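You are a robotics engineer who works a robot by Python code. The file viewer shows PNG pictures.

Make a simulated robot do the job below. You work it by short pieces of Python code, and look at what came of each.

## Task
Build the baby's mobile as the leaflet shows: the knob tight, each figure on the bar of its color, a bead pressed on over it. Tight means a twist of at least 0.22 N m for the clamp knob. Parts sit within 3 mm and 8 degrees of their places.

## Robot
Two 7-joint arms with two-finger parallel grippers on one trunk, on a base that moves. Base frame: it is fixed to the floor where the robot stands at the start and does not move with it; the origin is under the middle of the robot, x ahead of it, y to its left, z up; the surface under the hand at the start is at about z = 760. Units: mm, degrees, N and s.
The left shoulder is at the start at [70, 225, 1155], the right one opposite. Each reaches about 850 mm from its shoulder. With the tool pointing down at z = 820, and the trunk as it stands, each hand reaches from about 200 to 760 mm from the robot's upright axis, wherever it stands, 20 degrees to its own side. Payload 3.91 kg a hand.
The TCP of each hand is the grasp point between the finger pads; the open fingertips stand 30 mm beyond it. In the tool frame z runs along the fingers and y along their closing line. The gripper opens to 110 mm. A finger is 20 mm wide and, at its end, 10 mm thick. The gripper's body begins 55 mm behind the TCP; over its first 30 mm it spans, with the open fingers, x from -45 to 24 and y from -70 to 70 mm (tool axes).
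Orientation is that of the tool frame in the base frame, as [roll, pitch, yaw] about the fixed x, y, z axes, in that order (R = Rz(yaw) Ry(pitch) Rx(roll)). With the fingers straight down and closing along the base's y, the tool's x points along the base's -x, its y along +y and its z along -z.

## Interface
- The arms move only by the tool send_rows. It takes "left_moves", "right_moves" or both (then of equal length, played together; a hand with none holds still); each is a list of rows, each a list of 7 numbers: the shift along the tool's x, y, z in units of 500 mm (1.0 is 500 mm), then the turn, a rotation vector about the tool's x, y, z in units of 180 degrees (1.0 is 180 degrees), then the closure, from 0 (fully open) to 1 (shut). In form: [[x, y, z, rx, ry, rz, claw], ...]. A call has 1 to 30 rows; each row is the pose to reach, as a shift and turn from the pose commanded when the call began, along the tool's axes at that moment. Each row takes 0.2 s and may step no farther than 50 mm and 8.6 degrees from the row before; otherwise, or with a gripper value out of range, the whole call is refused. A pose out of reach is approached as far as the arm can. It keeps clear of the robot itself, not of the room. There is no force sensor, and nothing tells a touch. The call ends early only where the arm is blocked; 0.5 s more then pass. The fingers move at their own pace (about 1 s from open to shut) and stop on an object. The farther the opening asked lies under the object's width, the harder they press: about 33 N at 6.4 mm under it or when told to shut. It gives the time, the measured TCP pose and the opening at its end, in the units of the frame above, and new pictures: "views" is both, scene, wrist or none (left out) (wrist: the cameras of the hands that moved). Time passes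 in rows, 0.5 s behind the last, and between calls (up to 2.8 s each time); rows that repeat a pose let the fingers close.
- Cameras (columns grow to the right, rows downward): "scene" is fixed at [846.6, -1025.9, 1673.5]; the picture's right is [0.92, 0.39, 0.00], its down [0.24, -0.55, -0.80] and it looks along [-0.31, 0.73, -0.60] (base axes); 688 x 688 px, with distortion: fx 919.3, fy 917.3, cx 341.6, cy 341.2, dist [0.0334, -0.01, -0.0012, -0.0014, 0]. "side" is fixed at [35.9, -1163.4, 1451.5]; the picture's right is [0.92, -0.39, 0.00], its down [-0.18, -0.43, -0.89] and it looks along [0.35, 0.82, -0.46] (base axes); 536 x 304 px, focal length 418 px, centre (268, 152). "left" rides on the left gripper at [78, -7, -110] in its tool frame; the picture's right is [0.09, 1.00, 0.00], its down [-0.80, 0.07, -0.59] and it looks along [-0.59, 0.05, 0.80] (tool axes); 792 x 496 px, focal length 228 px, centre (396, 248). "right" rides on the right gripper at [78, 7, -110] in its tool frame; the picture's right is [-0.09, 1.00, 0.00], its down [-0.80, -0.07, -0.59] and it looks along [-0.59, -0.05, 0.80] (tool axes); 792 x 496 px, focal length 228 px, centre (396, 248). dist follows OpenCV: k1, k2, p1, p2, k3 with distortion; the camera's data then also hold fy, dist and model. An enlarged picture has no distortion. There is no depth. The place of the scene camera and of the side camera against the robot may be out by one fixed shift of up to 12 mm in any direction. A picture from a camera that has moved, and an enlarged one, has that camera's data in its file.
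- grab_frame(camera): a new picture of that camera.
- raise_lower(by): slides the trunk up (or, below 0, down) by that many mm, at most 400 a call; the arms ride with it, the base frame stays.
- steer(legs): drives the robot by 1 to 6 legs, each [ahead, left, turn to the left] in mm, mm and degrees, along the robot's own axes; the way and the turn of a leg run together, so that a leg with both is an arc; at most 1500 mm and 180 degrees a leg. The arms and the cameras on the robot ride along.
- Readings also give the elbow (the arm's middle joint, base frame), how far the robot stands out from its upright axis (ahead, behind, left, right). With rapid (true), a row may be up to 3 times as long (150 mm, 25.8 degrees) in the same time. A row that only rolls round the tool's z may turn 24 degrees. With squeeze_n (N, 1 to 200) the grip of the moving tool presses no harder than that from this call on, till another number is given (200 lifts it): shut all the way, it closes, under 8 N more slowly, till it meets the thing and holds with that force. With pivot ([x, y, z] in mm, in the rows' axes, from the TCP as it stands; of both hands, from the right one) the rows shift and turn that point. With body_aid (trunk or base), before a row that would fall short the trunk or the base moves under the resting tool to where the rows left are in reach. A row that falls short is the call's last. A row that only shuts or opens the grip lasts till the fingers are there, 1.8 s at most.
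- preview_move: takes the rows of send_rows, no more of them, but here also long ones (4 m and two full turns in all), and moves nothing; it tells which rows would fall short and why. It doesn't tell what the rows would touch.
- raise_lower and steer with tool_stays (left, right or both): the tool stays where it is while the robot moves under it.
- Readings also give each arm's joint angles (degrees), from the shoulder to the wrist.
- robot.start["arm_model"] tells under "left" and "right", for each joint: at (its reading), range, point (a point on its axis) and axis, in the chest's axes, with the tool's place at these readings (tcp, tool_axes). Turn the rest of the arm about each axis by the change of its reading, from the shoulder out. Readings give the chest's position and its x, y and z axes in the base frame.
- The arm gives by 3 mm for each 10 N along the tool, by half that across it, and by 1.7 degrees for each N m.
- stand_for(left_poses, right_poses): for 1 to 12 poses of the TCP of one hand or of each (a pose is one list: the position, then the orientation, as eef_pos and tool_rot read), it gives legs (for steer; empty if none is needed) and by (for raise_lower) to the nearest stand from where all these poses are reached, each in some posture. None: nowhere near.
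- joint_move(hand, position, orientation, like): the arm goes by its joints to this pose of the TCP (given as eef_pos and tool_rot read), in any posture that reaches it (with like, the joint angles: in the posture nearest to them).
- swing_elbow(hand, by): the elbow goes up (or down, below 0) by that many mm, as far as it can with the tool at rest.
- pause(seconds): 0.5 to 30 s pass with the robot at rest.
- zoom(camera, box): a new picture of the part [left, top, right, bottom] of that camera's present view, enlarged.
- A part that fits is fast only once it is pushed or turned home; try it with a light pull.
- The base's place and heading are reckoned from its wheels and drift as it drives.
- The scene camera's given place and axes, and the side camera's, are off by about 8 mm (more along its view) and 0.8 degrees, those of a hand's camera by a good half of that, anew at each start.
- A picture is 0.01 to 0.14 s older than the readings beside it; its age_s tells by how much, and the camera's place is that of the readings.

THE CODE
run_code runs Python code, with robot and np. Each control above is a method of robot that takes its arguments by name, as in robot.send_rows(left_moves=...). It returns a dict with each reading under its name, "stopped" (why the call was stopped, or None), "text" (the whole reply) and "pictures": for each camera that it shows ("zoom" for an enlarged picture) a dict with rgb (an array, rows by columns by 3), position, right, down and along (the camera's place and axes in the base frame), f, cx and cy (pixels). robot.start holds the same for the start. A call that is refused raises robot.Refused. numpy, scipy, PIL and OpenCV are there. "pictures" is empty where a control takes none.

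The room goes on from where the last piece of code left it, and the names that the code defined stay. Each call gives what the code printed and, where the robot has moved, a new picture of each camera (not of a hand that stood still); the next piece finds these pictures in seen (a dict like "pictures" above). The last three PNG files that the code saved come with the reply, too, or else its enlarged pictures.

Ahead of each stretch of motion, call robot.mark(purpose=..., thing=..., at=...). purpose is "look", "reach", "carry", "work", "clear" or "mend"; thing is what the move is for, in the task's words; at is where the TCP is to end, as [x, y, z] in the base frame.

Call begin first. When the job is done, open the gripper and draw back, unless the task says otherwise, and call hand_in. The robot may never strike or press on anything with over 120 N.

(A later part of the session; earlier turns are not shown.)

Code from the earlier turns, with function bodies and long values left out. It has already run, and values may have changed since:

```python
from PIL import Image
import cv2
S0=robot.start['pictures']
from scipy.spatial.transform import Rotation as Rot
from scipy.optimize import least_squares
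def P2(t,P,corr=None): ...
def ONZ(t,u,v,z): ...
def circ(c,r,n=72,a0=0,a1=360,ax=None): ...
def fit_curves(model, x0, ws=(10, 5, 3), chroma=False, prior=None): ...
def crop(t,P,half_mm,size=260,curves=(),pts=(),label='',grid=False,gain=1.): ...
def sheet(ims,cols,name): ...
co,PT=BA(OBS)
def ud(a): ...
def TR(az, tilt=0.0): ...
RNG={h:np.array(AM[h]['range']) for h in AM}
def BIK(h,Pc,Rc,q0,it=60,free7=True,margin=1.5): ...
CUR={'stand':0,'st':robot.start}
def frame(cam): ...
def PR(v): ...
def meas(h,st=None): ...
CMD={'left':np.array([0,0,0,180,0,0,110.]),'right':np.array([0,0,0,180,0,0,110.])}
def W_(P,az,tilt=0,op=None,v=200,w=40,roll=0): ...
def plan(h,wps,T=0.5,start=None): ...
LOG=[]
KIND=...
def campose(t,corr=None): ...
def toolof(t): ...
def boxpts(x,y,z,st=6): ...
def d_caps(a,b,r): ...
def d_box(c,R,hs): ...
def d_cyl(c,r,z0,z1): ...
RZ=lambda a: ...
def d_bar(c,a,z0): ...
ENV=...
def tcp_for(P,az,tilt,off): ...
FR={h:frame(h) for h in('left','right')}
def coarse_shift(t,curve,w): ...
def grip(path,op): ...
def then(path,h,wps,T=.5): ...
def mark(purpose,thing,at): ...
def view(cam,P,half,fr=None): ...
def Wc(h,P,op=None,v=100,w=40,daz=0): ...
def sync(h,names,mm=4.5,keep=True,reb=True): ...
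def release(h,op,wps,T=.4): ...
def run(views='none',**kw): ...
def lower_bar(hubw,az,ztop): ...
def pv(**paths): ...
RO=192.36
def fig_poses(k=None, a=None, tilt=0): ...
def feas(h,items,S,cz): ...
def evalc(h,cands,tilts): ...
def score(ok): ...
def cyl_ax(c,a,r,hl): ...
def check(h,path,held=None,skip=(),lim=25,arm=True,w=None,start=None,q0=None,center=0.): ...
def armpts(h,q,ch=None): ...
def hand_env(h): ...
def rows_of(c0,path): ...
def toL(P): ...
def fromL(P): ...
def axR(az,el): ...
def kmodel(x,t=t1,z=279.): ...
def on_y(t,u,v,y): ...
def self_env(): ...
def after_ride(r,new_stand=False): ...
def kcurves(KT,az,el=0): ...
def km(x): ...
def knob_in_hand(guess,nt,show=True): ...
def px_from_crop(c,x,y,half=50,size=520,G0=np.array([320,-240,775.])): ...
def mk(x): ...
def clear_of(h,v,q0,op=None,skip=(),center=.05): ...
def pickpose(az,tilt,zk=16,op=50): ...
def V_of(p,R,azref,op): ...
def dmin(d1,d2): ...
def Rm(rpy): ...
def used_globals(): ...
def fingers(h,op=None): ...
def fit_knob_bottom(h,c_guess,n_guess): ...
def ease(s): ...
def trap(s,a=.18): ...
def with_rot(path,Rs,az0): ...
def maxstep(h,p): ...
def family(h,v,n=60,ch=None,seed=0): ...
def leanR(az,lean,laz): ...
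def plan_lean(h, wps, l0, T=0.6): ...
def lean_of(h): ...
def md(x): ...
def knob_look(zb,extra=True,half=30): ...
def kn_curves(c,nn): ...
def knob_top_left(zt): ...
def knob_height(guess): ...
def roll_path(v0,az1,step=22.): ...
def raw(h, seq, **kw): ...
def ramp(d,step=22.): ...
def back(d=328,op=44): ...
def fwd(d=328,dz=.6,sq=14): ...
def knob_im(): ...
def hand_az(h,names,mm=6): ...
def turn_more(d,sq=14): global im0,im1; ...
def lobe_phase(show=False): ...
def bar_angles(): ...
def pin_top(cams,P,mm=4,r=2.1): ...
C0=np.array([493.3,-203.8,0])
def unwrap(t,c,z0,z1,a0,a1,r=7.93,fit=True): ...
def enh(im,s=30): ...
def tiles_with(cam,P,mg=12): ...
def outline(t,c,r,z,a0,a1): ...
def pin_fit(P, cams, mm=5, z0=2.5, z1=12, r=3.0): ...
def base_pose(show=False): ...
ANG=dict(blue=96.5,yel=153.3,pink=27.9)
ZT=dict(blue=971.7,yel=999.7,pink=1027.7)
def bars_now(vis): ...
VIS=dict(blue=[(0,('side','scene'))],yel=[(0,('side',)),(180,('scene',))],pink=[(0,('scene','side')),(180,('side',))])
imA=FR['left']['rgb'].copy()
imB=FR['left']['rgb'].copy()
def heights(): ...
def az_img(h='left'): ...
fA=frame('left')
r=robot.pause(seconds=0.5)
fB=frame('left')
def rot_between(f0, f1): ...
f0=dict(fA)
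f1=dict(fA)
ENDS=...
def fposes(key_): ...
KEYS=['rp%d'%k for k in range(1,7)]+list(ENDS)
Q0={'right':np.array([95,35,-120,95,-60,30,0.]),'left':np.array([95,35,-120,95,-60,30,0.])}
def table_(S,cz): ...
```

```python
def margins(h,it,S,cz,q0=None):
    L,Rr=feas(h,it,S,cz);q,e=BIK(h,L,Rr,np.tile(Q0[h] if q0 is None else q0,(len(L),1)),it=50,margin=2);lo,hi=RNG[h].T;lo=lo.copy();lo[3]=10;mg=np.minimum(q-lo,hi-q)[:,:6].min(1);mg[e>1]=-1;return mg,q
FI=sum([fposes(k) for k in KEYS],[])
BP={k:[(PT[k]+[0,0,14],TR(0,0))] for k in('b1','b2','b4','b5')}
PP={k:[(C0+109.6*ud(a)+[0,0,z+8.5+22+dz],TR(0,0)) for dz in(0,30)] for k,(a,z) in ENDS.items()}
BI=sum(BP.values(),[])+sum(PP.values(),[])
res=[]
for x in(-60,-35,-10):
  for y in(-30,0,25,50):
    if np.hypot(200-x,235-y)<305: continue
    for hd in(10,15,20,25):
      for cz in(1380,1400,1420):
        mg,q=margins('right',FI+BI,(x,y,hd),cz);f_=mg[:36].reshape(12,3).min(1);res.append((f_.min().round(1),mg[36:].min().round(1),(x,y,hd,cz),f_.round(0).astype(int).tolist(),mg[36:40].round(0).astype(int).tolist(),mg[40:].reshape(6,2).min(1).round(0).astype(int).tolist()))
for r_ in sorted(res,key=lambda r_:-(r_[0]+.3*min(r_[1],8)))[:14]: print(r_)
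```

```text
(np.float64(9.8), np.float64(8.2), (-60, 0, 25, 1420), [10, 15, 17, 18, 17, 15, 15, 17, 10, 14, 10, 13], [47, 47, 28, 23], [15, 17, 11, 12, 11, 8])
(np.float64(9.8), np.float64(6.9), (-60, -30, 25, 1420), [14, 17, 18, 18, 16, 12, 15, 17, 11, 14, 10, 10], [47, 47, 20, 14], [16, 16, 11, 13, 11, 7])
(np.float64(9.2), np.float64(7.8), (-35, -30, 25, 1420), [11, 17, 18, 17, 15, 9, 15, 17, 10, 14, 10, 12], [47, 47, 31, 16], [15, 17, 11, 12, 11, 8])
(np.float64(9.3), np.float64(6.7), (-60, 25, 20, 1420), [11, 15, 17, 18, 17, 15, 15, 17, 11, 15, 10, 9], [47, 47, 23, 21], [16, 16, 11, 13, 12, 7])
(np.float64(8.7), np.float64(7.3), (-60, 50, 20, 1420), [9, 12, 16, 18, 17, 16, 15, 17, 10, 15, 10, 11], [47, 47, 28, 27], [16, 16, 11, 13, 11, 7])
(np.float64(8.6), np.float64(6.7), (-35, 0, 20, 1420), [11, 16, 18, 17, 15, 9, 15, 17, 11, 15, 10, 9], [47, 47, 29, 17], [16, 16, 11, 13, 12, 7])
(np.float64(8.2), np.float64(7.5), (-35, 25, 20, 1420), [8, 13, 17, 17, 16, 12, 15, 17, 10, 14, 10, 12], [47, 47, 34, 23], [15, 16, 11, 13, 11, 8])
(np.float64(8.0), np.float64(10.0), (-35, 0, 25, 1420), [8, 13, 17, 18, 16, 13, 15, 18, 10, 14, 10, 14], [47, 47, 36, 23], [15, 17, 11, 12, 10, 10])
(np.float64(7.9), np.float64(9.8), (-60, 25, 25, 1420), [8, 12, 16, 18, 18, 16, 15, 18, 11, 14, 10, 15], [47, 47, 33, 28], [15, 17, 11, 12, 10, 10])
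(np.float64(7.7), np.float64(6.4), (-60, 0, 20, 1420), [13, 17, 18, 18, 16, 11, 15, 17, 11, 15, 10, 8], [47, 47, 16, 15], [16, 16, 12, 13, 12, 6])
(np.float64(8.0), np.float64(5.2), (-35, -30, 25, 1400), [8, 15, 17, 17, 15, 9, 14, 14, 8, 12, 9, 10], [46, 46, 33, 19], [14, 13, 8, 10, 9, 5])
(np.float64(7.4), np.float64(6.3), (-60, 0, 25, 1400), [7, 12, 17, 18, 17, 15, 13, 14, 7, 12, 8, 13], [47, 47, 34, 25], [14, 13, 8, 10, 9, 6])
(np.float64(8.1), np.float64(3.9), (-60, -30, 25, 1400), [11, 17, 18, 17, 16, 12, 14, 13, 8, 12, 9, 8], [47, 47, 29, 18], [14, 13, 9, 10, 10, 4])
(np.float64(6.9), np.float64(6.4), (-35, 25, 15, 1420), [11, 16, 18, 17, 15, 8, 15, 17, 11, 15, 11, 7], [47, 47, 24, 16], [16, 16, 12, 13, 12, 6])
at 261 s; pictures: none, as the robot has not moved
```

```python
S1=(-50,0,25)
for cz in(1420,1440):
    pts=[(280,-20,1020),(330,-50,1100),(400,-90,1150),(480,-130,1155),(560,-180,1155),(620,-240,1130),(640,-280,1060),(480,10,1060),(620,-50,1070),(690,-170,1050)]
    print(cz,margins('right',[(np.array(p_,float),TR(0,0)) for p_ in pts],S1,cz)[0].round(0))
for cz in(1420,1380,1340,1300,1250):
    print(cz,[(tl,margins('right',[(PT['b3']-[0,0,7.5]-TR(340,tl)[:,2]*21,TR(340,tl))],S1,cz)[0].round(0)[0]) for tl in(0,15,30,45)])
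print('b6',[(az,tl,margins('right',[(PT['b6']-[0,0,7.5]-TR(az,tl)[:,2]*21,TR(az,tl))],S1,1420)[0].round(0)[0]) for az in(12,192) for tl in(25,40,55)])
t=S0['scene'];print([ONZ(t,u,v,760).round(0) for u,v in((345,228),(300,205),(430,10),(50,200))])
Pq=PT['rp3']+[-8,0,-45];sheet([crop(view(c,Pq,150),Pq,150,700) for c in('side','left')],2,'s.png')
```

```text
1420 [15. 10.  4.  2.  3.  6. 13. 15. 13. 17.]
1440 [16. 11.  5.  4.  5.  8. 15. 16. 15. 15.]
1420 [(0, np.float64(-1.0)), (15, np.float64(-1.0)), (30, np.float64(-1.0)), (45, np.float64(-1.0))]
1380 [(0, np.float64(-1.0)), (15, np.float64(-1.0)), (30, np.float64(-1.0)), (45, np.float64(-1.0))]
1340 [(0, np.float64(-1.0)), (15, np.float64(-1.0)), (30, np.float64(-1.0)), (45, np.float64(-1.0))]
1300 [(0, np.float64(-1.0)), (15, np.float64(-1.0)), (30, np.float64(-1.0)), (45, np.float64(7.0))]
1250 [(0, np.float64(-1.0)), (15, np.float64(-1.0)), (30, np.float64(5.0)), (45, np.float64(31.0))]
b6 [(12, 25, np.float64(29.0)), (12, 40, np.float64(11.0)), (12, 55, np.float64(2.0)), (192, 25, np.float64(19.0)), (192, 40, np.float64(-1.0)), (192, 55, np.float64(-1.0))]
[array([233., 382., 760.]), array([114., 430., 760.]), array([ -35., 1652.,  760.]), array([-359.,  253.,  760.])]
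at 261 s; pictures: s.png
```

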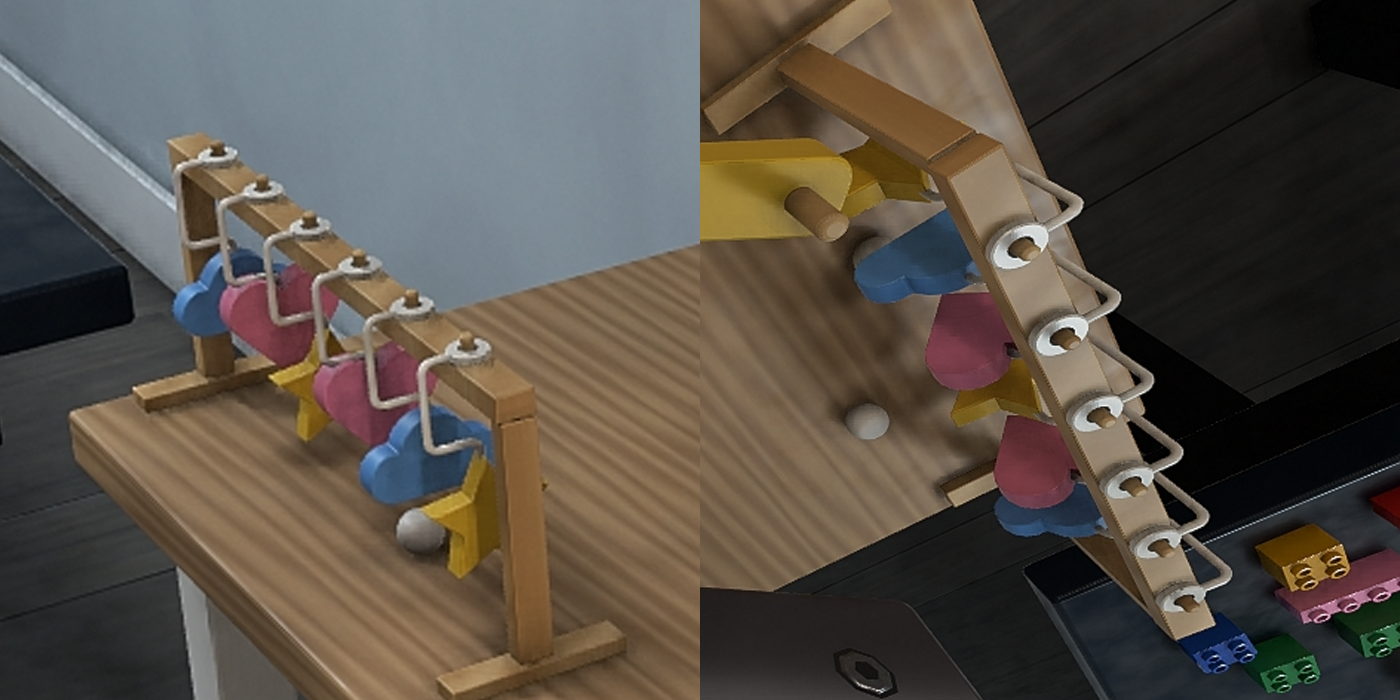

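```python
print([ONZ(S0['scene'],u,v,0).round(0) for u,v in((103,362),(143,358),(163,270))])
def upd_env():
    ENV['post']=d_cyl(C0,8,760,1041);ENV['knob']=d_cyl(C0,18,1027,1051);ENV['base']=d_cyl(C0,75,760,791)
    ENV['blue']=d_bar(C0,ANG['blue'],959.7);ENV['yel']=d_bar(C0,ANG['yel'],987.7);ENV['pink']=d_bar(C0,ANG['pink'],1015.7)
upd_env();ENV['table2']=d_box(np.array([-63,317,730.])+400*ud(102.3),RZ(12.3),np.array([310,400,60]))
def to_new(P,S): # world point at the planned stand S -> where it must be now so that it rides there
    return fromL((np.array(P,float)-[S[0],S[1],0])@RZ(S[2]))
S1=(-50,0,25);G1=PT['rp1']+22*ud(RO);Pn=to_new([*G1[:2],925],S1);azn=372.4-25.3;print(Pn)
bk=CMD['right'][:3]-PR(CMD['right'])[:,2]*42
pr=release('right',40,[Wc('right',bk,None,v=110),W_([430,-400,1000],292,-30,30,v=190),W_([290,-350,950],330,-8,22,v=190),W_(Pn,azn,0,22,v=170)],T=.5)
pl=release('left',50,[Wc('left',[494,-200,1105],None,v=110),W_([440,0,1120],-90,0,None,v=220),W_(fromL([330,370,1080]),-45,0,None,v=240)],T=.5)
check('right',pr,lim=50);check('left',pl,lim=50);pv(left=pl,right=pr);print(maxstep('left',pl),maxstep('right',pr))
```

```text
[array([-625.,  596.,    0.]), array([-529.,  657.,    0.]), array([-727., 1079.,    0.])]
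[ 254.61311318 -260.6572473   925.        ]
right 17 rows; near: [(('finger', 'blue'), (-1.4, 0.0)), (('cam', 'pink'), (34.1, 17.0)), (('finger', 'yel'), (43.1, 1.0)), (('body', 'blue'), (45.5, 1.0)), (('body', 'pink'), (46.5, 10.7))] ikerr 0.0 q [  67.   47. -109.  121.  -66.  -31.   -7.]
left 17 rows; near: [(('finger', 'knob'), (-0.8, 0.0)), (('finger', 'pink'), (2.1, 0.0)), (('finger', 'post'), (9.2, 0.0)), (('finger', 'spB'), (15.2, 0.0)), (('finger', 'yel'), (30.1, 0.0)), (('finger', 'spA'), (42.9, 0.0))] ikerr 0.0 q [ 123.   90. -131.  125.  -84.   -4. -100.]
preview 17 rows: left hand would fall short: row 17 (row 17: joint 5 at its end (1 is at the shoulder); short by 5.0 mm and 1.0 degrees; another posture of the arm reaches the last pose; with body_aid the robot looks for a place from which the rows are in reach)
(np.float64(46.8), np.float64(7.48)) (np.float64(34.2), np.float64(7.76))
at 261 s; pictures: scene, side
```

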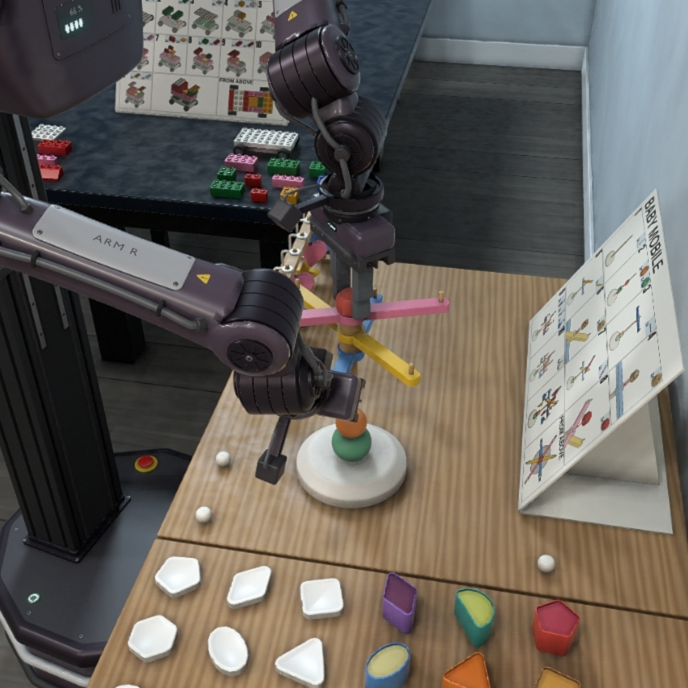

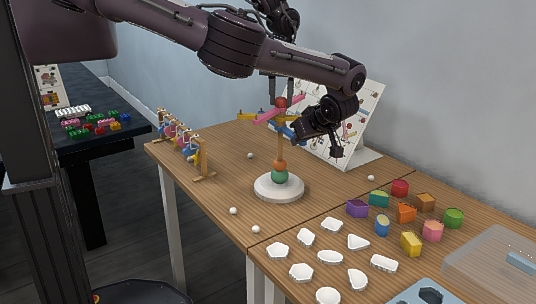

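```python
pl=release('left',50,[Wc('left',[494,-200,1105],None,v=110),W_([450,0,1110],-90,0,None,v=220),W_(fromL([400,380,1030]),-45,0,None,v=240)],T=.5)
check('left',pl,lim=50)
if pv(left=pl,right=pr):
    mark('clear','red knob',pl[-1]);ok=run(left=pl,right=pr,squeeze_n=200)
    if ok:
        mark('reach','yellow star',[*G1[:2],975])
        r=robot.raise_lower(by=50);after_ride(r)
        x,y,hd=CUR['st']['robot x, y, heading'];print(x,y,hd)
        d=toL([S1[0],S1[1],0]);dh=S1[2]-hd;print('leg',d.round(1),dh)
bars_now(VIS)
```

```text
left 17 rows; near: [(('finger', 'knob'), (-0.8, 0.0)), (('finger', 'pink'), (2.1, 0.0)), (('finger', 'post'), (9.2, 0.0)), (('finger', 'spB'), (15.2, 0.0)), (('finger', 'yel'), (30.1, 0.0)), (('finger', 'spA'), (42.9, 0.0))] ikerr 0.0 q [ 113.   73. -134.  109.  -67.   -1. -102.]
preview 17 rows: every row is in reach
left t 266.7 meas [ 366.44  277.52 1030.42  -45.02   -0.6     0.1 ] err [-3.67 -1.17  0.42 -0.02 -0.6   0.1 ] op 50.4 q [107.5, 74.7, -126.8, 109.9, -70.1, -2.6, -101.6] cz 1378.5
right t 266.7 meas [ 251.45 -263.23  922.31  346.08    0.39   -0.5 ] err [-3.17 -2.58 -2.69 -1.02  0.39 -0.5 ] op 22.5 q [66.6, 48.0, -108.9, 121.4, -65.9, -32.5, -6.8] cz 1378.5
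left [ 367.9  277.6 1080.4  -45.    -0.6    0.1   50. ] [108.1, 74.6, -127.2, 109.9, -70.2, -2.4, -101.6]
right [ 252.7 -263.5  972.   346.2    0.4   -0.6   22. ] [67.1, 47.9, -109.2, 121.7, -66.1, -32.2, -6.4]
[-31.5, -100.4, -0.3] [-24.6, -98.6, 1427.4] None
-31.5 -100.4 -0.3
leg [-18.5  99.1   0. ] 25.3
post [ 494.68 -203.91] facet az 4.09 0.062
blue [96.38 -0.   -0.  ] [ 0. -0. -0.]
yel [151.79  -0.24   0.06] [ 0.05  0.01 -0.12  0.03]
pink [31.55  0.11  0.01] [-0.02 -0.01  0.06  0.01]
at 268 s; pictures: scene, right, left, side, pins.png
```

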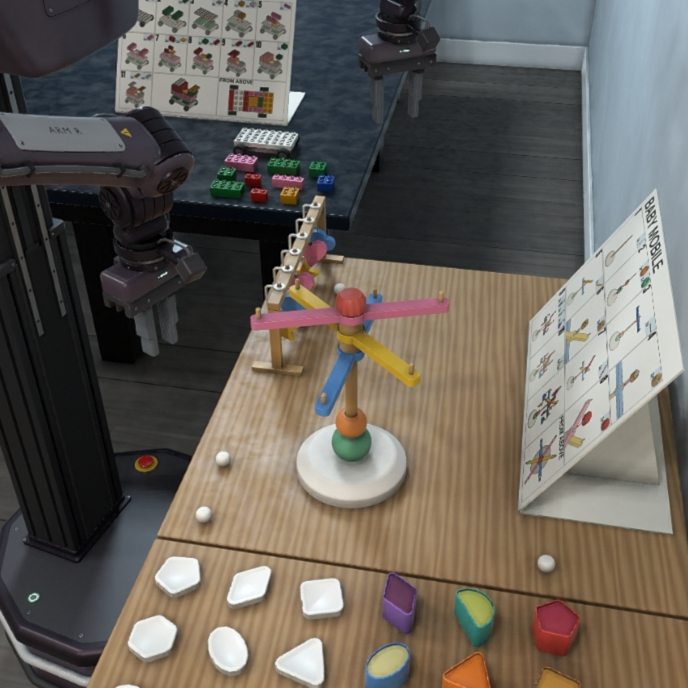

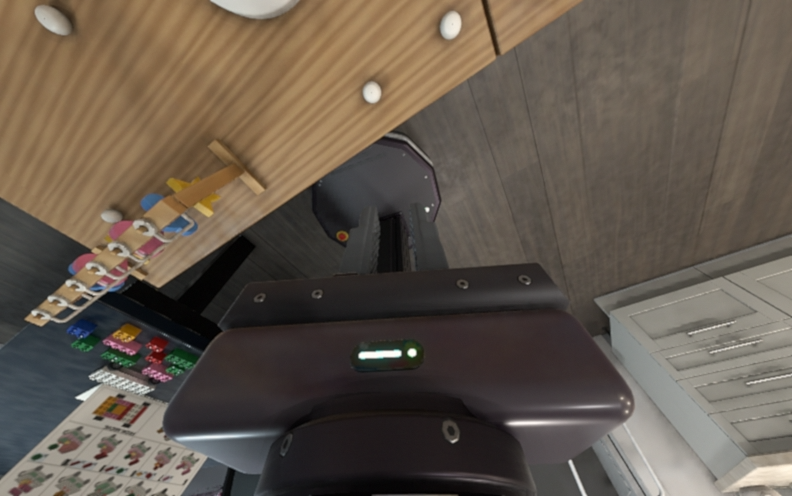

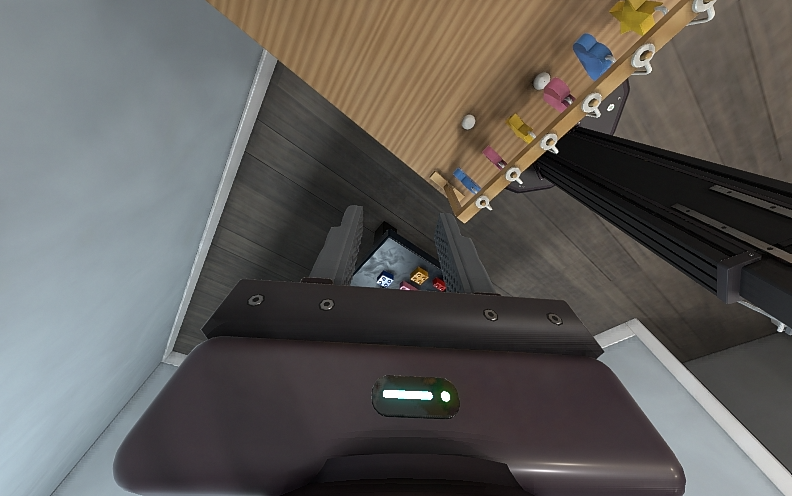

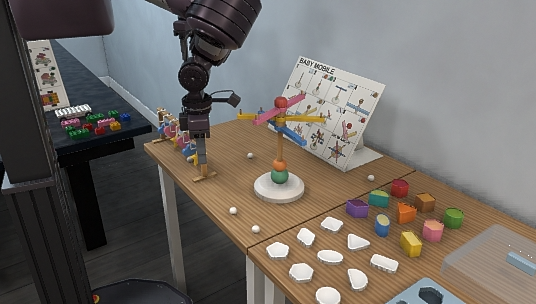

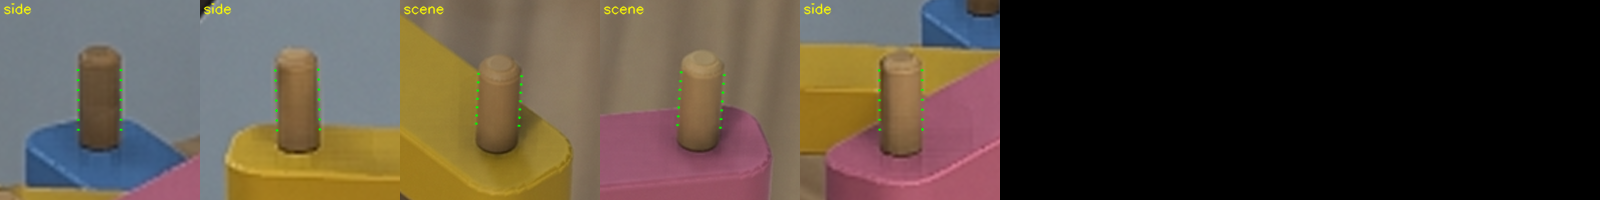

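```python
VALL=dict(blue=[(0,('side','scene')),(180,('side','scene'))],yel=[(0,('side','scene')),(180,('side','scene'))],pink=[(0,('scene','side')),(180,('side','scene'))])
bars_now(VALL)
def set_pins():
    for k in ('p100','p280','stud'): PT.pop(k,None)
    for key_,nm,k in(('b96','blue',0),('b276','blue',180),('y152','yel',0),('y332','yel',180),('p32','pink',0),('p212','pink',180)):
        ENDS[key_]=(ANG[nm]+k,ZT[nm]);PT[key_]=C0+109.6*ud(ANG[nm]+k)+[0,0,ZT[nm]+14];KIND[key_]=('circ',2.1)
set_pins();upd_env()
ll=RZ(-dh/2)@d/np.sinc(np.radians(dh)/2/np.pi);print(ll)
mark('reach','yellow star',[*G1[:2],972])
r=robot.steer(legs=[[float(ll[0]),float(ll[1]),float(dh)]]);after_ride(r,True)
```

```text
post [ 494.68 -203.91] facet az 4.09 0.062
blue [96.39  0.11 -0.12] [ 0.11 -0.12 -0.14  0.11  0.05 -0.06]
yel [151.74  -0.09  -0.19] [ 0.3  -0.02 -0.29  0.01 -0.04 -0.09]
pink [31.65 -0.08 -0.06] [-0.26  0.08 -0.01  0.25 -0.04 -0.03]
[  3.64395331 101.5935365    0.        ]
left [ 138.9  514.7 1080.1  -18.7   -0.1    0.2   50. ] [108.2, 75.1, -127.1, 110.3, -70.1, -2.7, -101.7]
right [275.1 -22.8 972.4 372.5   0.5  -0.5  22. ] [67.2, 48.0, -109.1, 121.8, -66.1, -32.2, -6.4]
[-50.8, -2.4, 26.3] [-46.6, 2.2, 1428.3] None
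at 270 s; pictures: scene, right, left, side, pins.png
```

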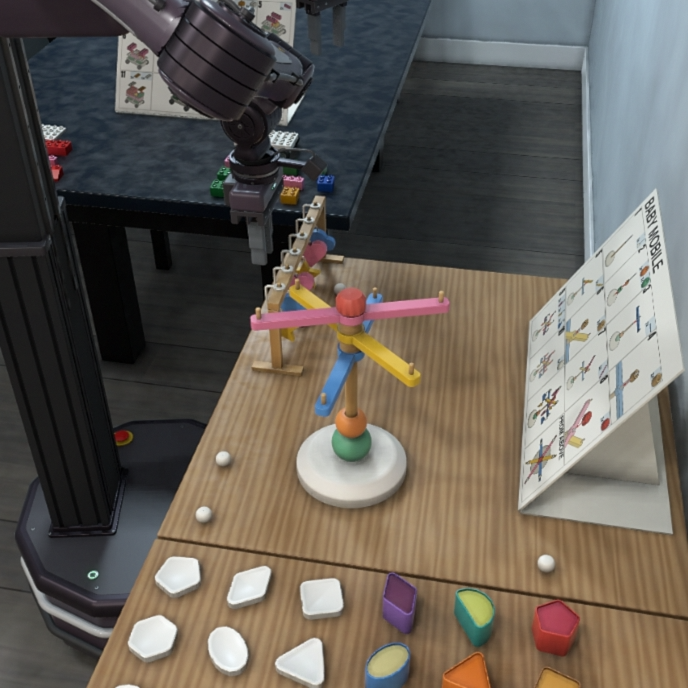

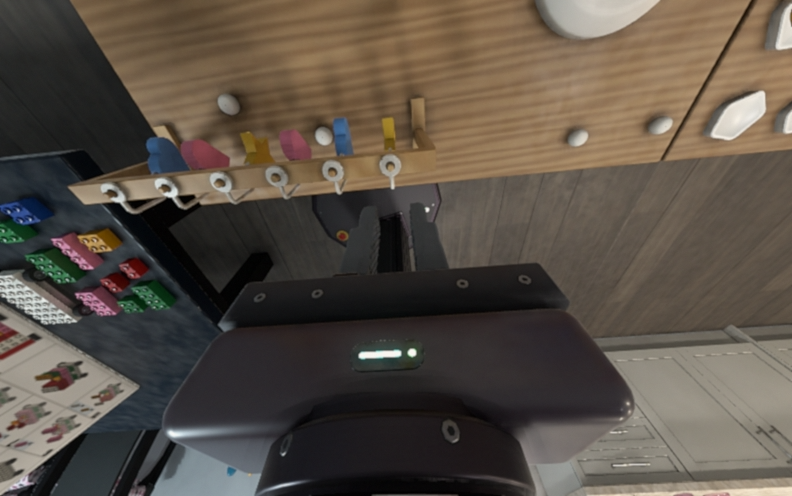

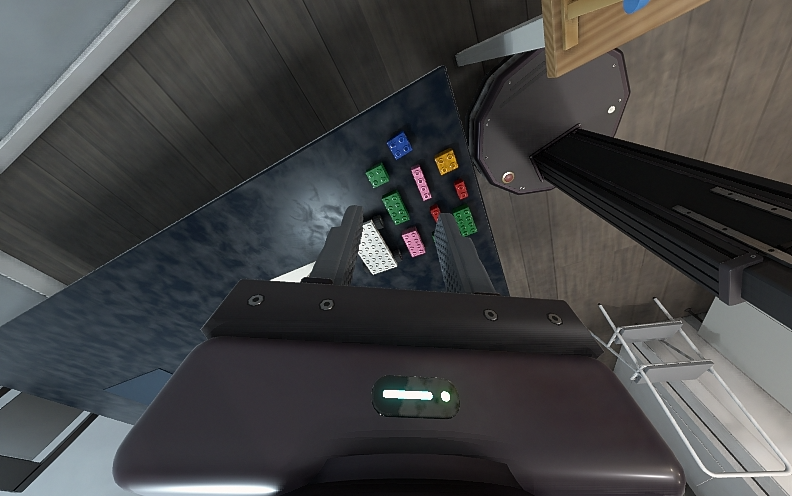

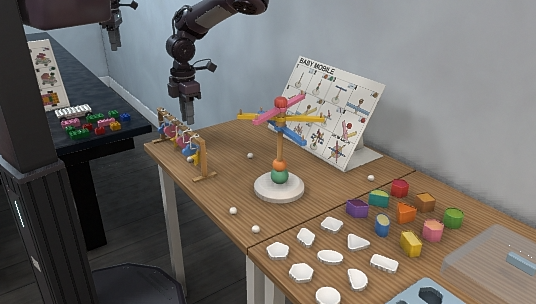

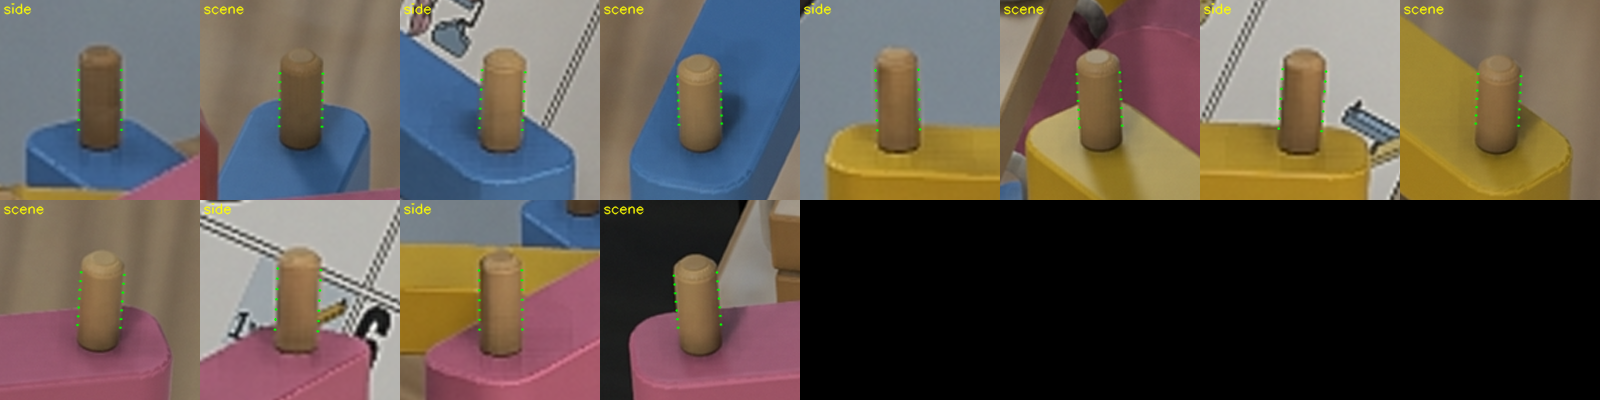

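```python
o=sync('right',['b1','b2','b5','b6','rp1','rp2','rp3','rp4'],6)
def ring_model(c,az,wire=True):
    # c: ring centre (mid height)
    o_=ud(az);out=[circ(c+[0,0,1.75],9.25,48),circ(c+[0,0,1.75],4,24)]
    if wire: out+=[np.linspace(c+o_*10,c+o_*21,8),np.linspace(c+o_*21,c+o_*21-[0,0,40],16),np.linspace(c+o_*21-[0,0,40],c-o_*2-[0,0,40],10)]
    return out
c1=np.array([*PT['rp1'][:2],892.05]);G=c1+ud(RO)*8-[0,0,12]
sheet([crop(view(c,G,35),G,35,560,curves=ring_model(c1,RO),label=c,gain=1.3) for c in('right','side','scene')],3,'s.png')
```

```text
b1 [-3.08 -0.47] 10.66  | b2 [-2.86 -0.78] 9.28  | b5 [-0.9   2.42] 11.27  | b6 [-1.65  1.58] 12.8  | rp1 [ 0.02 -1.45] 0.37  | rp2 [ 1.71 -0.21] 0.48  | rp3 [ 0.24 -3.04] 0.41  | rp4 [-0.06  2.17] 0.53  | 
dp [-1.15  2.09  0.53  0.56  0.18  0.45] res [7.1, 4.3, 2.8, 7.4, 7.4, 10.5, 22.4, 9.4]
drop rp3
dp [-0.98  0.56  0.02  0.28  0.17  0.44] res [8.2, 2.0, 0.8, 6.5, 11.8, 12.3, 4.9]
drop rp2
dp [ 0.15 -0.56 -0.91  0.02  0.06  0.38] res [5.9, 1.4, 0.4, 4.3, 15.9, 2.3]
drop rp1
dp [ 2.46 -1.89 -2.44 -0.34 -0.17  0.24] res [1.4, 0.8, 0.3, 0.4, 0.6]
right true [278.54 -24.09 973.88 372.21   0.04  -0.52] true-cmd [ 3.4  -1.24  1.47 -0.27 -0.46 -0.02] total [ 3.3   7.76  5.82  0.88 -0.57  0.72]
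at 270 s; pictures: obs.png, s.png
```

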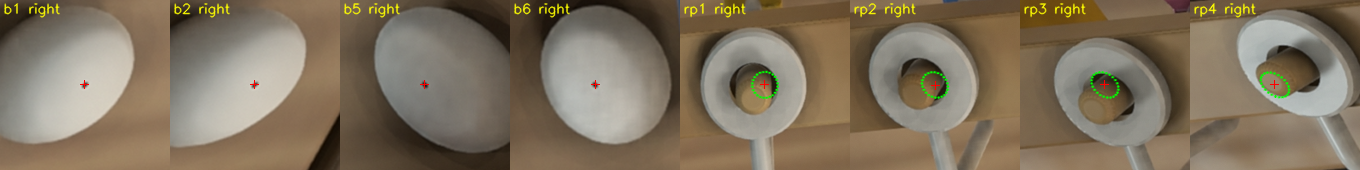

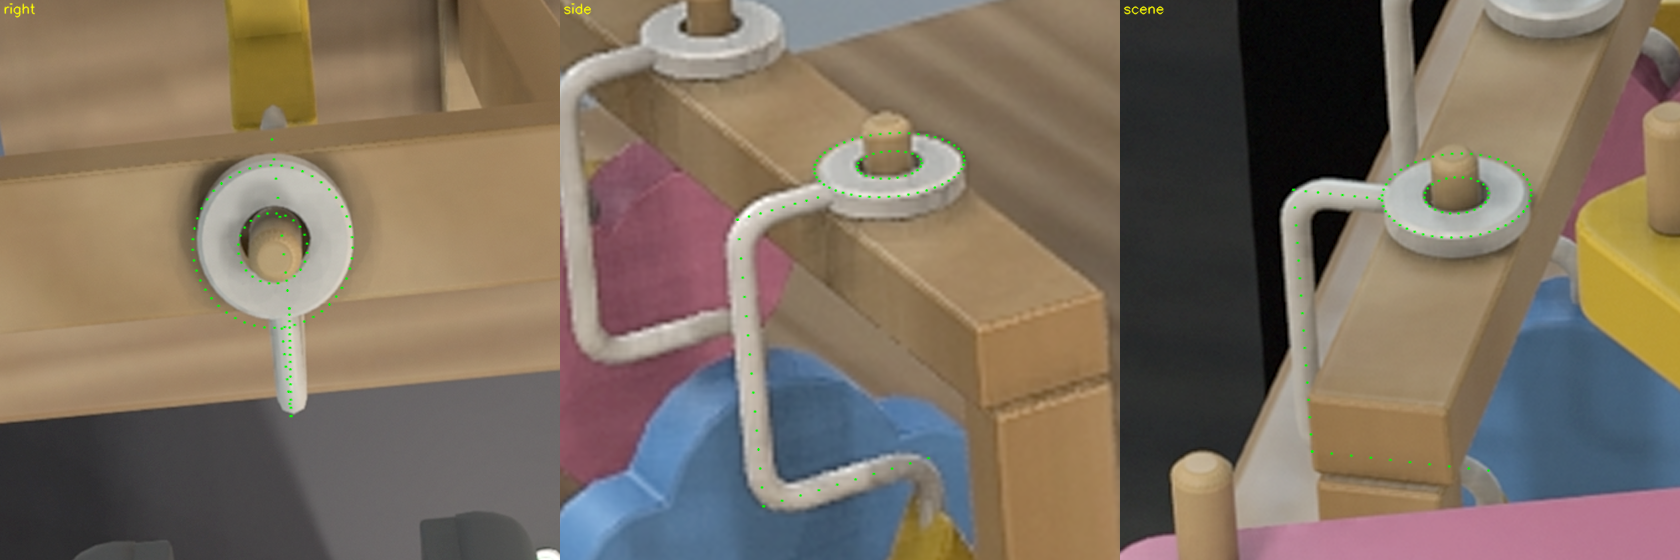

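```python
RING=np.array([23.,0,4.])   # ring centre in the tool frame
def fig_env(c,az):
    c=np.array(c,float);o_=ud(az);fs=[d_cyl(c,9.2,c[2]-1.8,c[2]+1.8),d_caps(c+o_*9,c+o_*21,1.9),d_caps(c+o_*21,c+o_*21-[0,0,40],1.9),d_caps(c+o_*21-[0,0,40],c-o_*2-[0,0,40],1.9),d_box(c-[0,0,72],RZ(az),np.array([31,6,27]))]
    return lambda P:np.min([f(P) for f in fs],0)
ENV.pop('figs',None)
RC={k:np.array([*PT[f'rp{k}'][:2],892.05]) for k in range(1,7)}
for k in RC: ENV[f'f{k}']=fig_env(RC[k],RO)
ENV['rail']=(lambda fs:(lambda P:np.min([f(P) for f in fs],0)))([d_box((RC[1]+RC[6])/2-[0,0,6.75],RZ(RO),np.array([8,152,5.]))]+[d_cyl(RC[k],3,890,900.3) for k in RC])
def heldfig(rg=RING): return np.concatenate([boxpts((-31,31),(-6,6),(46,99),6),circ([0,0,0],9.1,12),np.linspace([-21,0,0],[-21,0,40],9),np.linspace([-21,0,40],[2,0,40],6)])+rg
def fit_ring(t,c,az,mm=4,free_az=True):
    # outer and inner top edges of the ring + the sides of the horizontal wire; returns shift (in the ring's plane) and yaw
    C_,R_=campose(t);pm=t['f']/((c-C_)@R_[:,2]);top=c+[0,0,1.75];av=np.degrees(np.arctan2(*(C_-c)[1::-1]))
    def cur(x):
        p_=top+[x[0],x[1],0];return [circ(p_,9.05,40,av+75,av+285),circ(p_-[0,0,3.5],9.05,20,av-65,av+65),circ(p_,4,16,av-70,av+70)]
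    sh=coarse_shift(t,np.concatenate(cur([0,0])[:2]),mm*pm);sh=ONZ(t,*P2(t,top+sh)[0],top[2])-top
    x,e,_=fit_curves(lambda x:[(t,L) for L in cur(x)],sh[:2],ws=(5,3,2));return c+[x[0],x[1],0],e,cur(x)
t=view('right',c1,22);cf,e,cv=fit_ring(t,c1,RO);print(cf-c1,e)
ims=[crop(t,c1,22,450,curves=[L[::2] for L in cv])]
for k in range(1,7):
    ts=view('scene',RC[k],22);td=view('side',RC[k],22);a,e1_,cv1=fit_ring(ts,RC[k],RO,2);b,e2_,cv2_=fit_ring(td,RC[k],RO,2);print(k,(a-RC[k]).round(1)[:2],round(e1_,2),(b-RC[k]).round(1)[:2],round(e2_,2))
    if k in(1,5): ims+=[crop(ts,RC[k],22,450,curves=[L[::2] for L in cv1]),crop(td,RC[k],22,450,curves=[L[::2] for L in cv2_])]
sheet(ims,5,'s.png')
def polar(a,r,z): return C0+r*ud(a)+[0,0,z]
def preplace(key_,rg=RING,out=16,up=20.25):
    a,z=ENDS[key_];az=a+180;az=az+360*round((AZG[key_]-az)/360);return np.array([*tcp_for(polar(a,109.6+out,z+up),az,0,rg),az,0,0,0])
AZG={'b96':276,'b276':456,'y152':332,'y332':152,'p32':212,'p212':392}
def pick_path(gp,az=372.4):
    p=grip(plan('right',[W_(gp+[0,0,22],az,0,None,v=130),W_(gp,az,0,None,v=70)],T=.4),0)
    return p,[W_(gp+[0,0,19],az,0,0,v=55),W_(gp+[0,0,19]+ud(RO)*50,az,0,0,v=90)]
gp=tcp_for(cf,372.4,0,RING);p0,w0=pick_path(gp);pp=preplace('y152');print(gp,pp)
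pa=then(p0,'right',w0+[W_(gp+[-44,-30,130],362,0,0,v=170),W_(polar(151.7,200,pp[2]+4),pp[3]+4,0,0,v=160),W_(pp[:3],pp[3],0,0,v=90)],T=.35)
check('right',p0,lim=12,w=3.6);q=check('right',pa[len(p0):],start=p0[-1],held=heldfig(),skip=('f1',),lim=25,w=3.6);pv(right=pa);print(maxstep('right',pa),len(pa))
```

```text
[ 0.81898421 -0.18303302  0.        ] 0.21199526754386236
1 [-0.1  0. ] 0.64 [0.1 0.3] 0.43
2 [-0.5  0.3] 0.4 [-0.3  0.6] 0.45
3 [-0.3  0.8] 0.54 [0.3 1.1] 0.42
4 [-0.4  0.4] 0.59 [-0.4  0.1] 0.4
5 [-0.5  0.3] 0.51 [-0.1  0.3] 0.42
6 [-0.3  0.4] 0.61 [-0.4  0.1] 0.36
[277.85216658 -23.93903742 896.05      ] [ 363.7902111  -133.55429074 1023.95        331.73951887    0.            0.            0.        ]
right 7 rows; near: [(('finger', 'f1'), (0.0, 7.0)), (('finger', 'rail'), (4.5, 3.7)), (('finger', 'leg0'), (10.9, 6.0))] ikerr 0.0 q [  60.   44. -113.  108.  -51.  -33.  -20.]
right 16 rows; near: [(('held', 'rail'), (1.7, 0.0)), (('finger', 'rail'), (4.6, 1.0)), (('held', 'yel'), (6.6, 16.0)), (('held', 'leg0'), (12.8, 8.0)), (('finger', 'leg0'), (18.9, 0.0)), (('finger', 'yel'), (19.6, 16.0))] ikerr 0.0 q [  72.   77. -102.  123.  -66.  -19.    7.]
preview 23 rows: every row is in reach
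(np.float64(33.3), np.float64(7.86)) 23
at 270 s; pictures: scene, side
```

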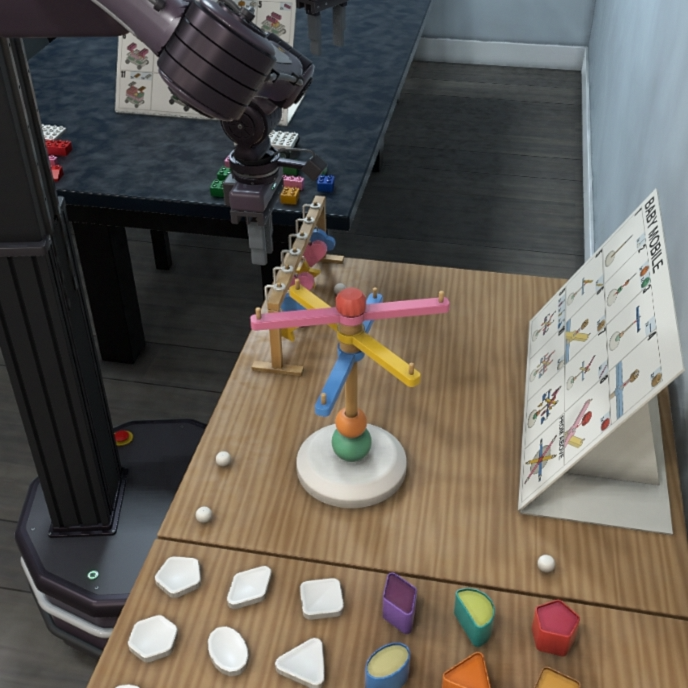

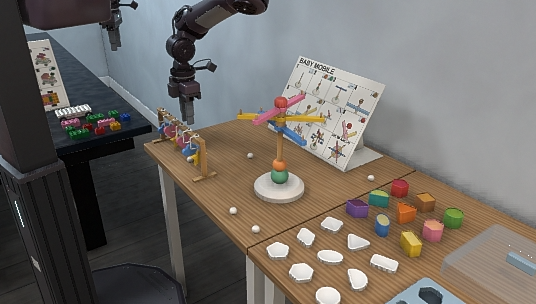

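```python
gp=tcp_for((cf+c1)/2,372.4,0,RING);p0,w0=pick_path(gp)
mark('reach','yellow star',gp);ok=run(right=then(p0,'right',w0[:1],T=.3))
del ENV['f1']
def ring_in_hand(guess=RING,show=True):
    FR['right']=FR['right'];p,R=toolof(FR['right']);t=view('right',p+R@guess,22);av=180.
    def cur(x):
        Q=Rot.from_rotvec(np.radians([x[3],x[4],0])).as_matrix();f_=lambda L:(L@Q.T+x[:3])@R.T+p
        return [f_(circ([0,0,-1.75],9.05,40,70,160)),f_(circ([0,0,-1.75],9.05,40,200,290)),f_(circ([0,0,1.75],9.05,24,-65,65)),f_(circ([0,0,-1.75],4,16,-70,70)),f_(circ([0,0,-1.75],4,16,110,250))]
    sh=R.T@coarse_shift(t,np.concatenate(cur([*guess,0,0])[:3]),18)
    x,e,_=fit_curves(lambda x:[(t,L) for L in cur(x)],[*(guess+sh),0,0],ws=(5,3,2),prior=[2,2,.7,2,2]);print('ring in tool',x.round(2),round(e,2))
    ring_in_hand.im=crop(t,p+R@x[:3],22,500,curves=[L[::2] for L in cur(x)],gain=1.2);return x[:3]
o=sync('right',['b1','b2','b5','b6'],4)
rg=ring_in_hand();p,R=toolof(FR['right']);cW=p+R@rg;G=cW+ud(RO)*8-[0,0,30]
sheet([ring_in_hand.im]+[crop(view(c,G,65),G,65,500,curves=ring_model(cW,RO)+fingers('right'),label=c,gain=1.3) for c in('side','scene')],3,'s.png')
```

```text
right t 273.6 meas [275.63 -23.74 914.31 372.38   0.3    0.1 ] err [-1.82  0.1  -0.74 -0.02  0.3   0.1 ] op 3.4 q [60.4, 45.6, -111.4, 112.4, -55.3, -34.9, -16.4] cz 1427.2
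b1 [-3.52 -0.91] 10.34  | b2 [-3.39 -1.07] 8.17  | b5 [-0.82  1.26] 11.45  | b6 [-1.64  0.58] 14.08  | 
dp [ 2.56  0.26 -1.62 -0.06 -0.13  0.17] res [2.2, 0.8, 0.3, 0.9]
right true [276.85 -24.15 914.8  372.23   0.28   0.09] true-cmd [-0.59 -0.3  -0.25 -0.17  0.28  0.09] total [ 2.71  7.46  5.57  0.71 -0.29  0.81]
ring in tool [24.33  0.3   3.82 -0.16  0.02] 0.29
at 274 s; pictures: scene, right, side, obs.png, s.png
```

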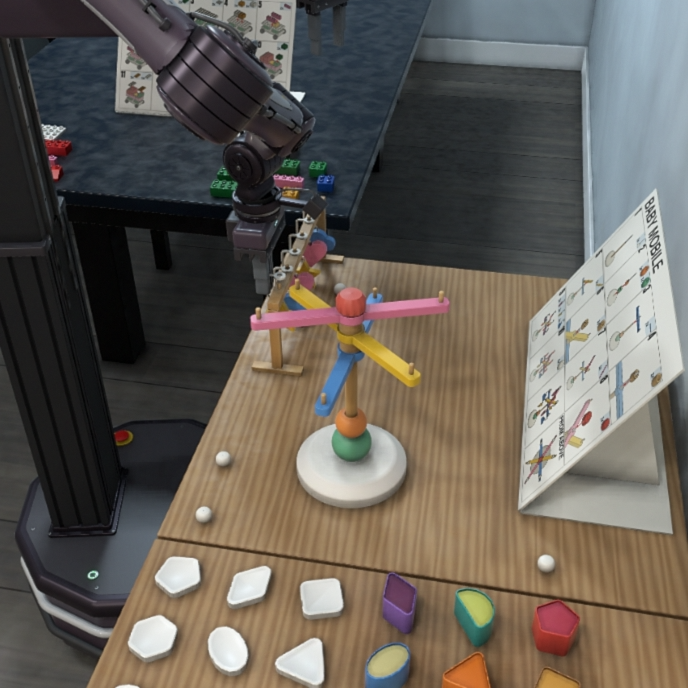

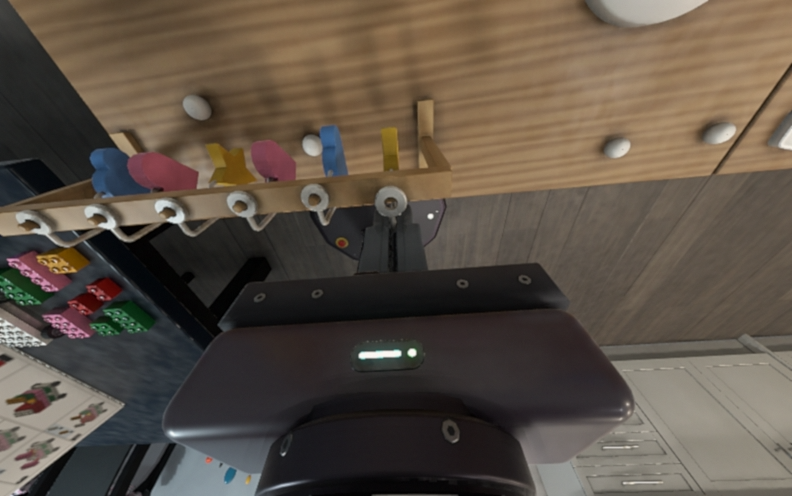

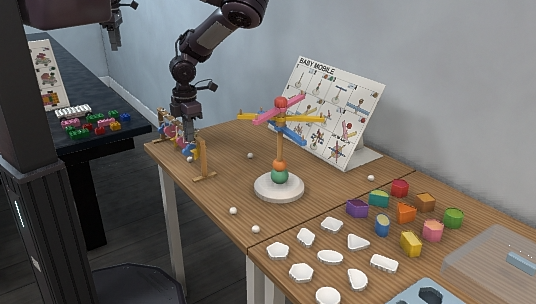

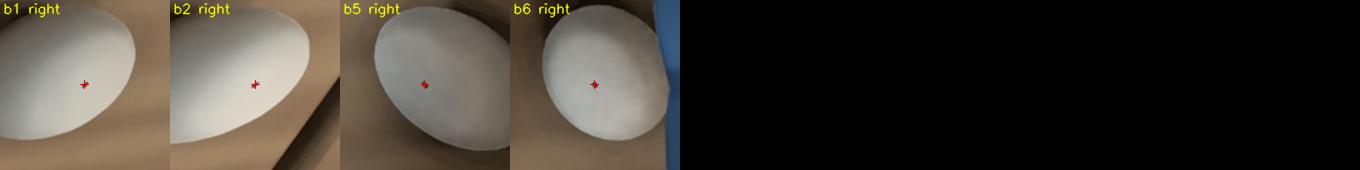

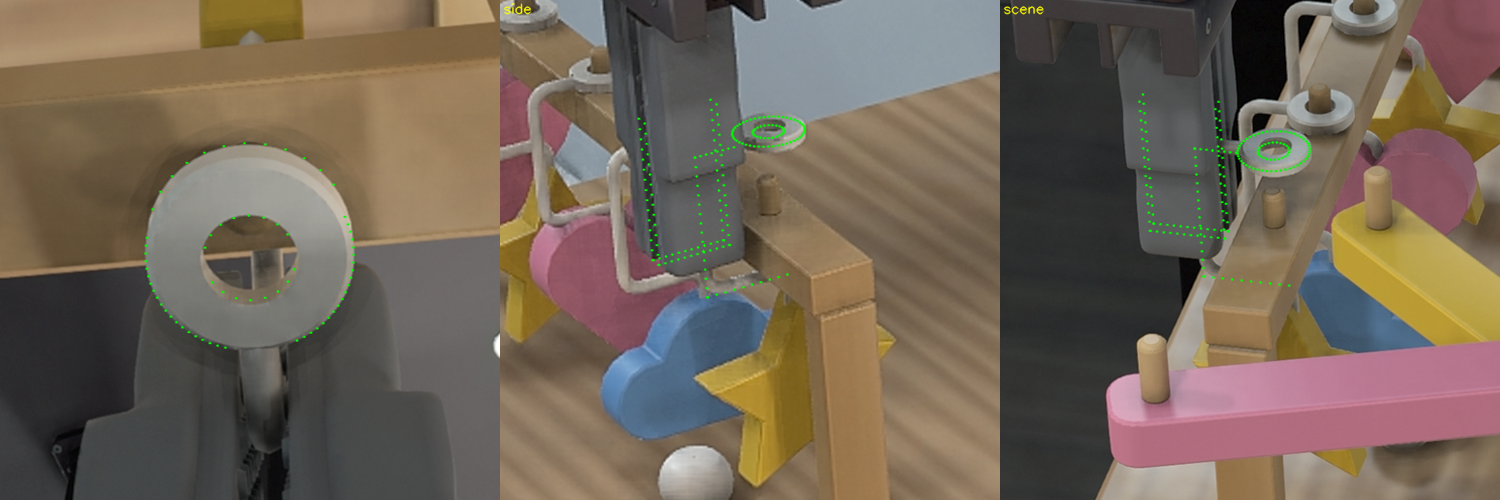

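```python
pp=preplace('y152',rg)
pa=plan('right',w0[1:]+[W_(gp+[-44,-30,135],362,0,0,v=170),W_(polar(151.7,200,pp[2]+4),pp[3]+4,0,0,v=160),W_(pp[:3],pp[3],0,0,v=90)],T=.4)
q=check('right',pa,held=heldfig(rg),lim=25,w=3.6)
def pin_in_view(key_,mm=4):
    # fit pin top + bar's side edges in the right camera; returns the pin top estimate (z fixed)
    a,z=ENDS[key_];P=PT[key_];t=view('right',P-[0,0,6],26);o_=ud(a);n_=ud(a+90);F=np.array([*P[:2],z])
    return t
def place_view(key_,rg,name='s.png'):
    a,z=ENDS[key_];P=PT[key_];o_=ud(a);n_=ud(a+90);F=np.array([*P[:2],z]);p,R=toolof(FR['right']);cW=p+R@rg
    cvs=[circ(P,1.8,14),circ(P-[0,0,1.2],3,18),circ(F,3,18)]+[np.linspace(F+n_*s*9+o_*4,F+n_*s*9-o_*30,14) for s in(-1,1)]
    G=(cW+F)/2;ims=[crop(view('right',G,28),G,28,520,curves=cvs+ring_model(cW,a,False),gain=1.2)]
    G=G-[0,0,10]+o_*4;ims+=[crop(view(c,G,42),G,42,520,curves=cvs[:1]+ring_model(cW,a),label=c,gain=1.2) for c in('side','scene')];sheet(ims,3,name)
    print('ring - pin: radial %.2f tang %.2f bottom over bar %.2f'%((cW-F)@o_,(cW-F)@n_,cW[2]-1.75-z))
if pv(right=pa):
    mark('carry','yellow star',pp);ok=run(right=pa)
    o=sync('right',['b1','b2','b3','b4','b5','b6','y152','p212','b96','b276'],5)
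    rg=ring_in_hand(rg);place_view('y152',rg)
```

```text
right 15 rows; near: [(('finger', 'rail'), (5.4, 0.0)), (('held', 'rail'), (6.6, 4.3)), (('held', 'yel'), (6.6, 15.0)), (('held', 'leg0'), (11.7, 6.3)), (('finger', 'yel'), (20.9, 15.0)), (('finger', 'leg0'), (22.2, 0.0))] ikerr 0.0 q [  71.   77. -102.  124.  -67.  -20.    8.]
preview 15 rows: every row is in reach
right t 277.4 meas [ 363.   -128.58 1021.2   331.98   -0.31   -0.1 ] err [ 0.24  4.09 -2.57  0.24 -0.31 -0.1 ] op 3.4 q [69.2, 76.8, -99.7, 124.0, -66.8, -20.1, 7.6] cz 1427.0
b1 [-2.62  0.88] 12.19  | b2 [-2.94  1.02] 11.92  | b4 [-0.69  2.06] 9.74  | b5 [0.09 1.11] 5.64  | b6 [0.96 5.13] 0.38 X | y152 [-1.88  1.32] 0.41  | b96 [-0.61  2.97] 0.39  | 
dp [ 2.04 -1.07 -1.86 -0.09 -0.12  0.18] res [1.0, 0.6, 0.9, 0.8, 1.3, 3.9]
right true [ 363.42 -131.89 1021.24  331.87   -0.44   -0.  ] true-cmd [ 0.66  0.77 -2.53  0.13 -0.44 -0.  ] total [ 3.37  8.23  3.04  0.84 -0.73  0.81]
ring in tool [24.4   0.26  3.58 -2.22  4.58] 0.41
ring - pin: radial 15.74 tang -1.08 bottom over bar 16.03
at 277 s; pictures: scene, right, side, obs.png, s.png
```

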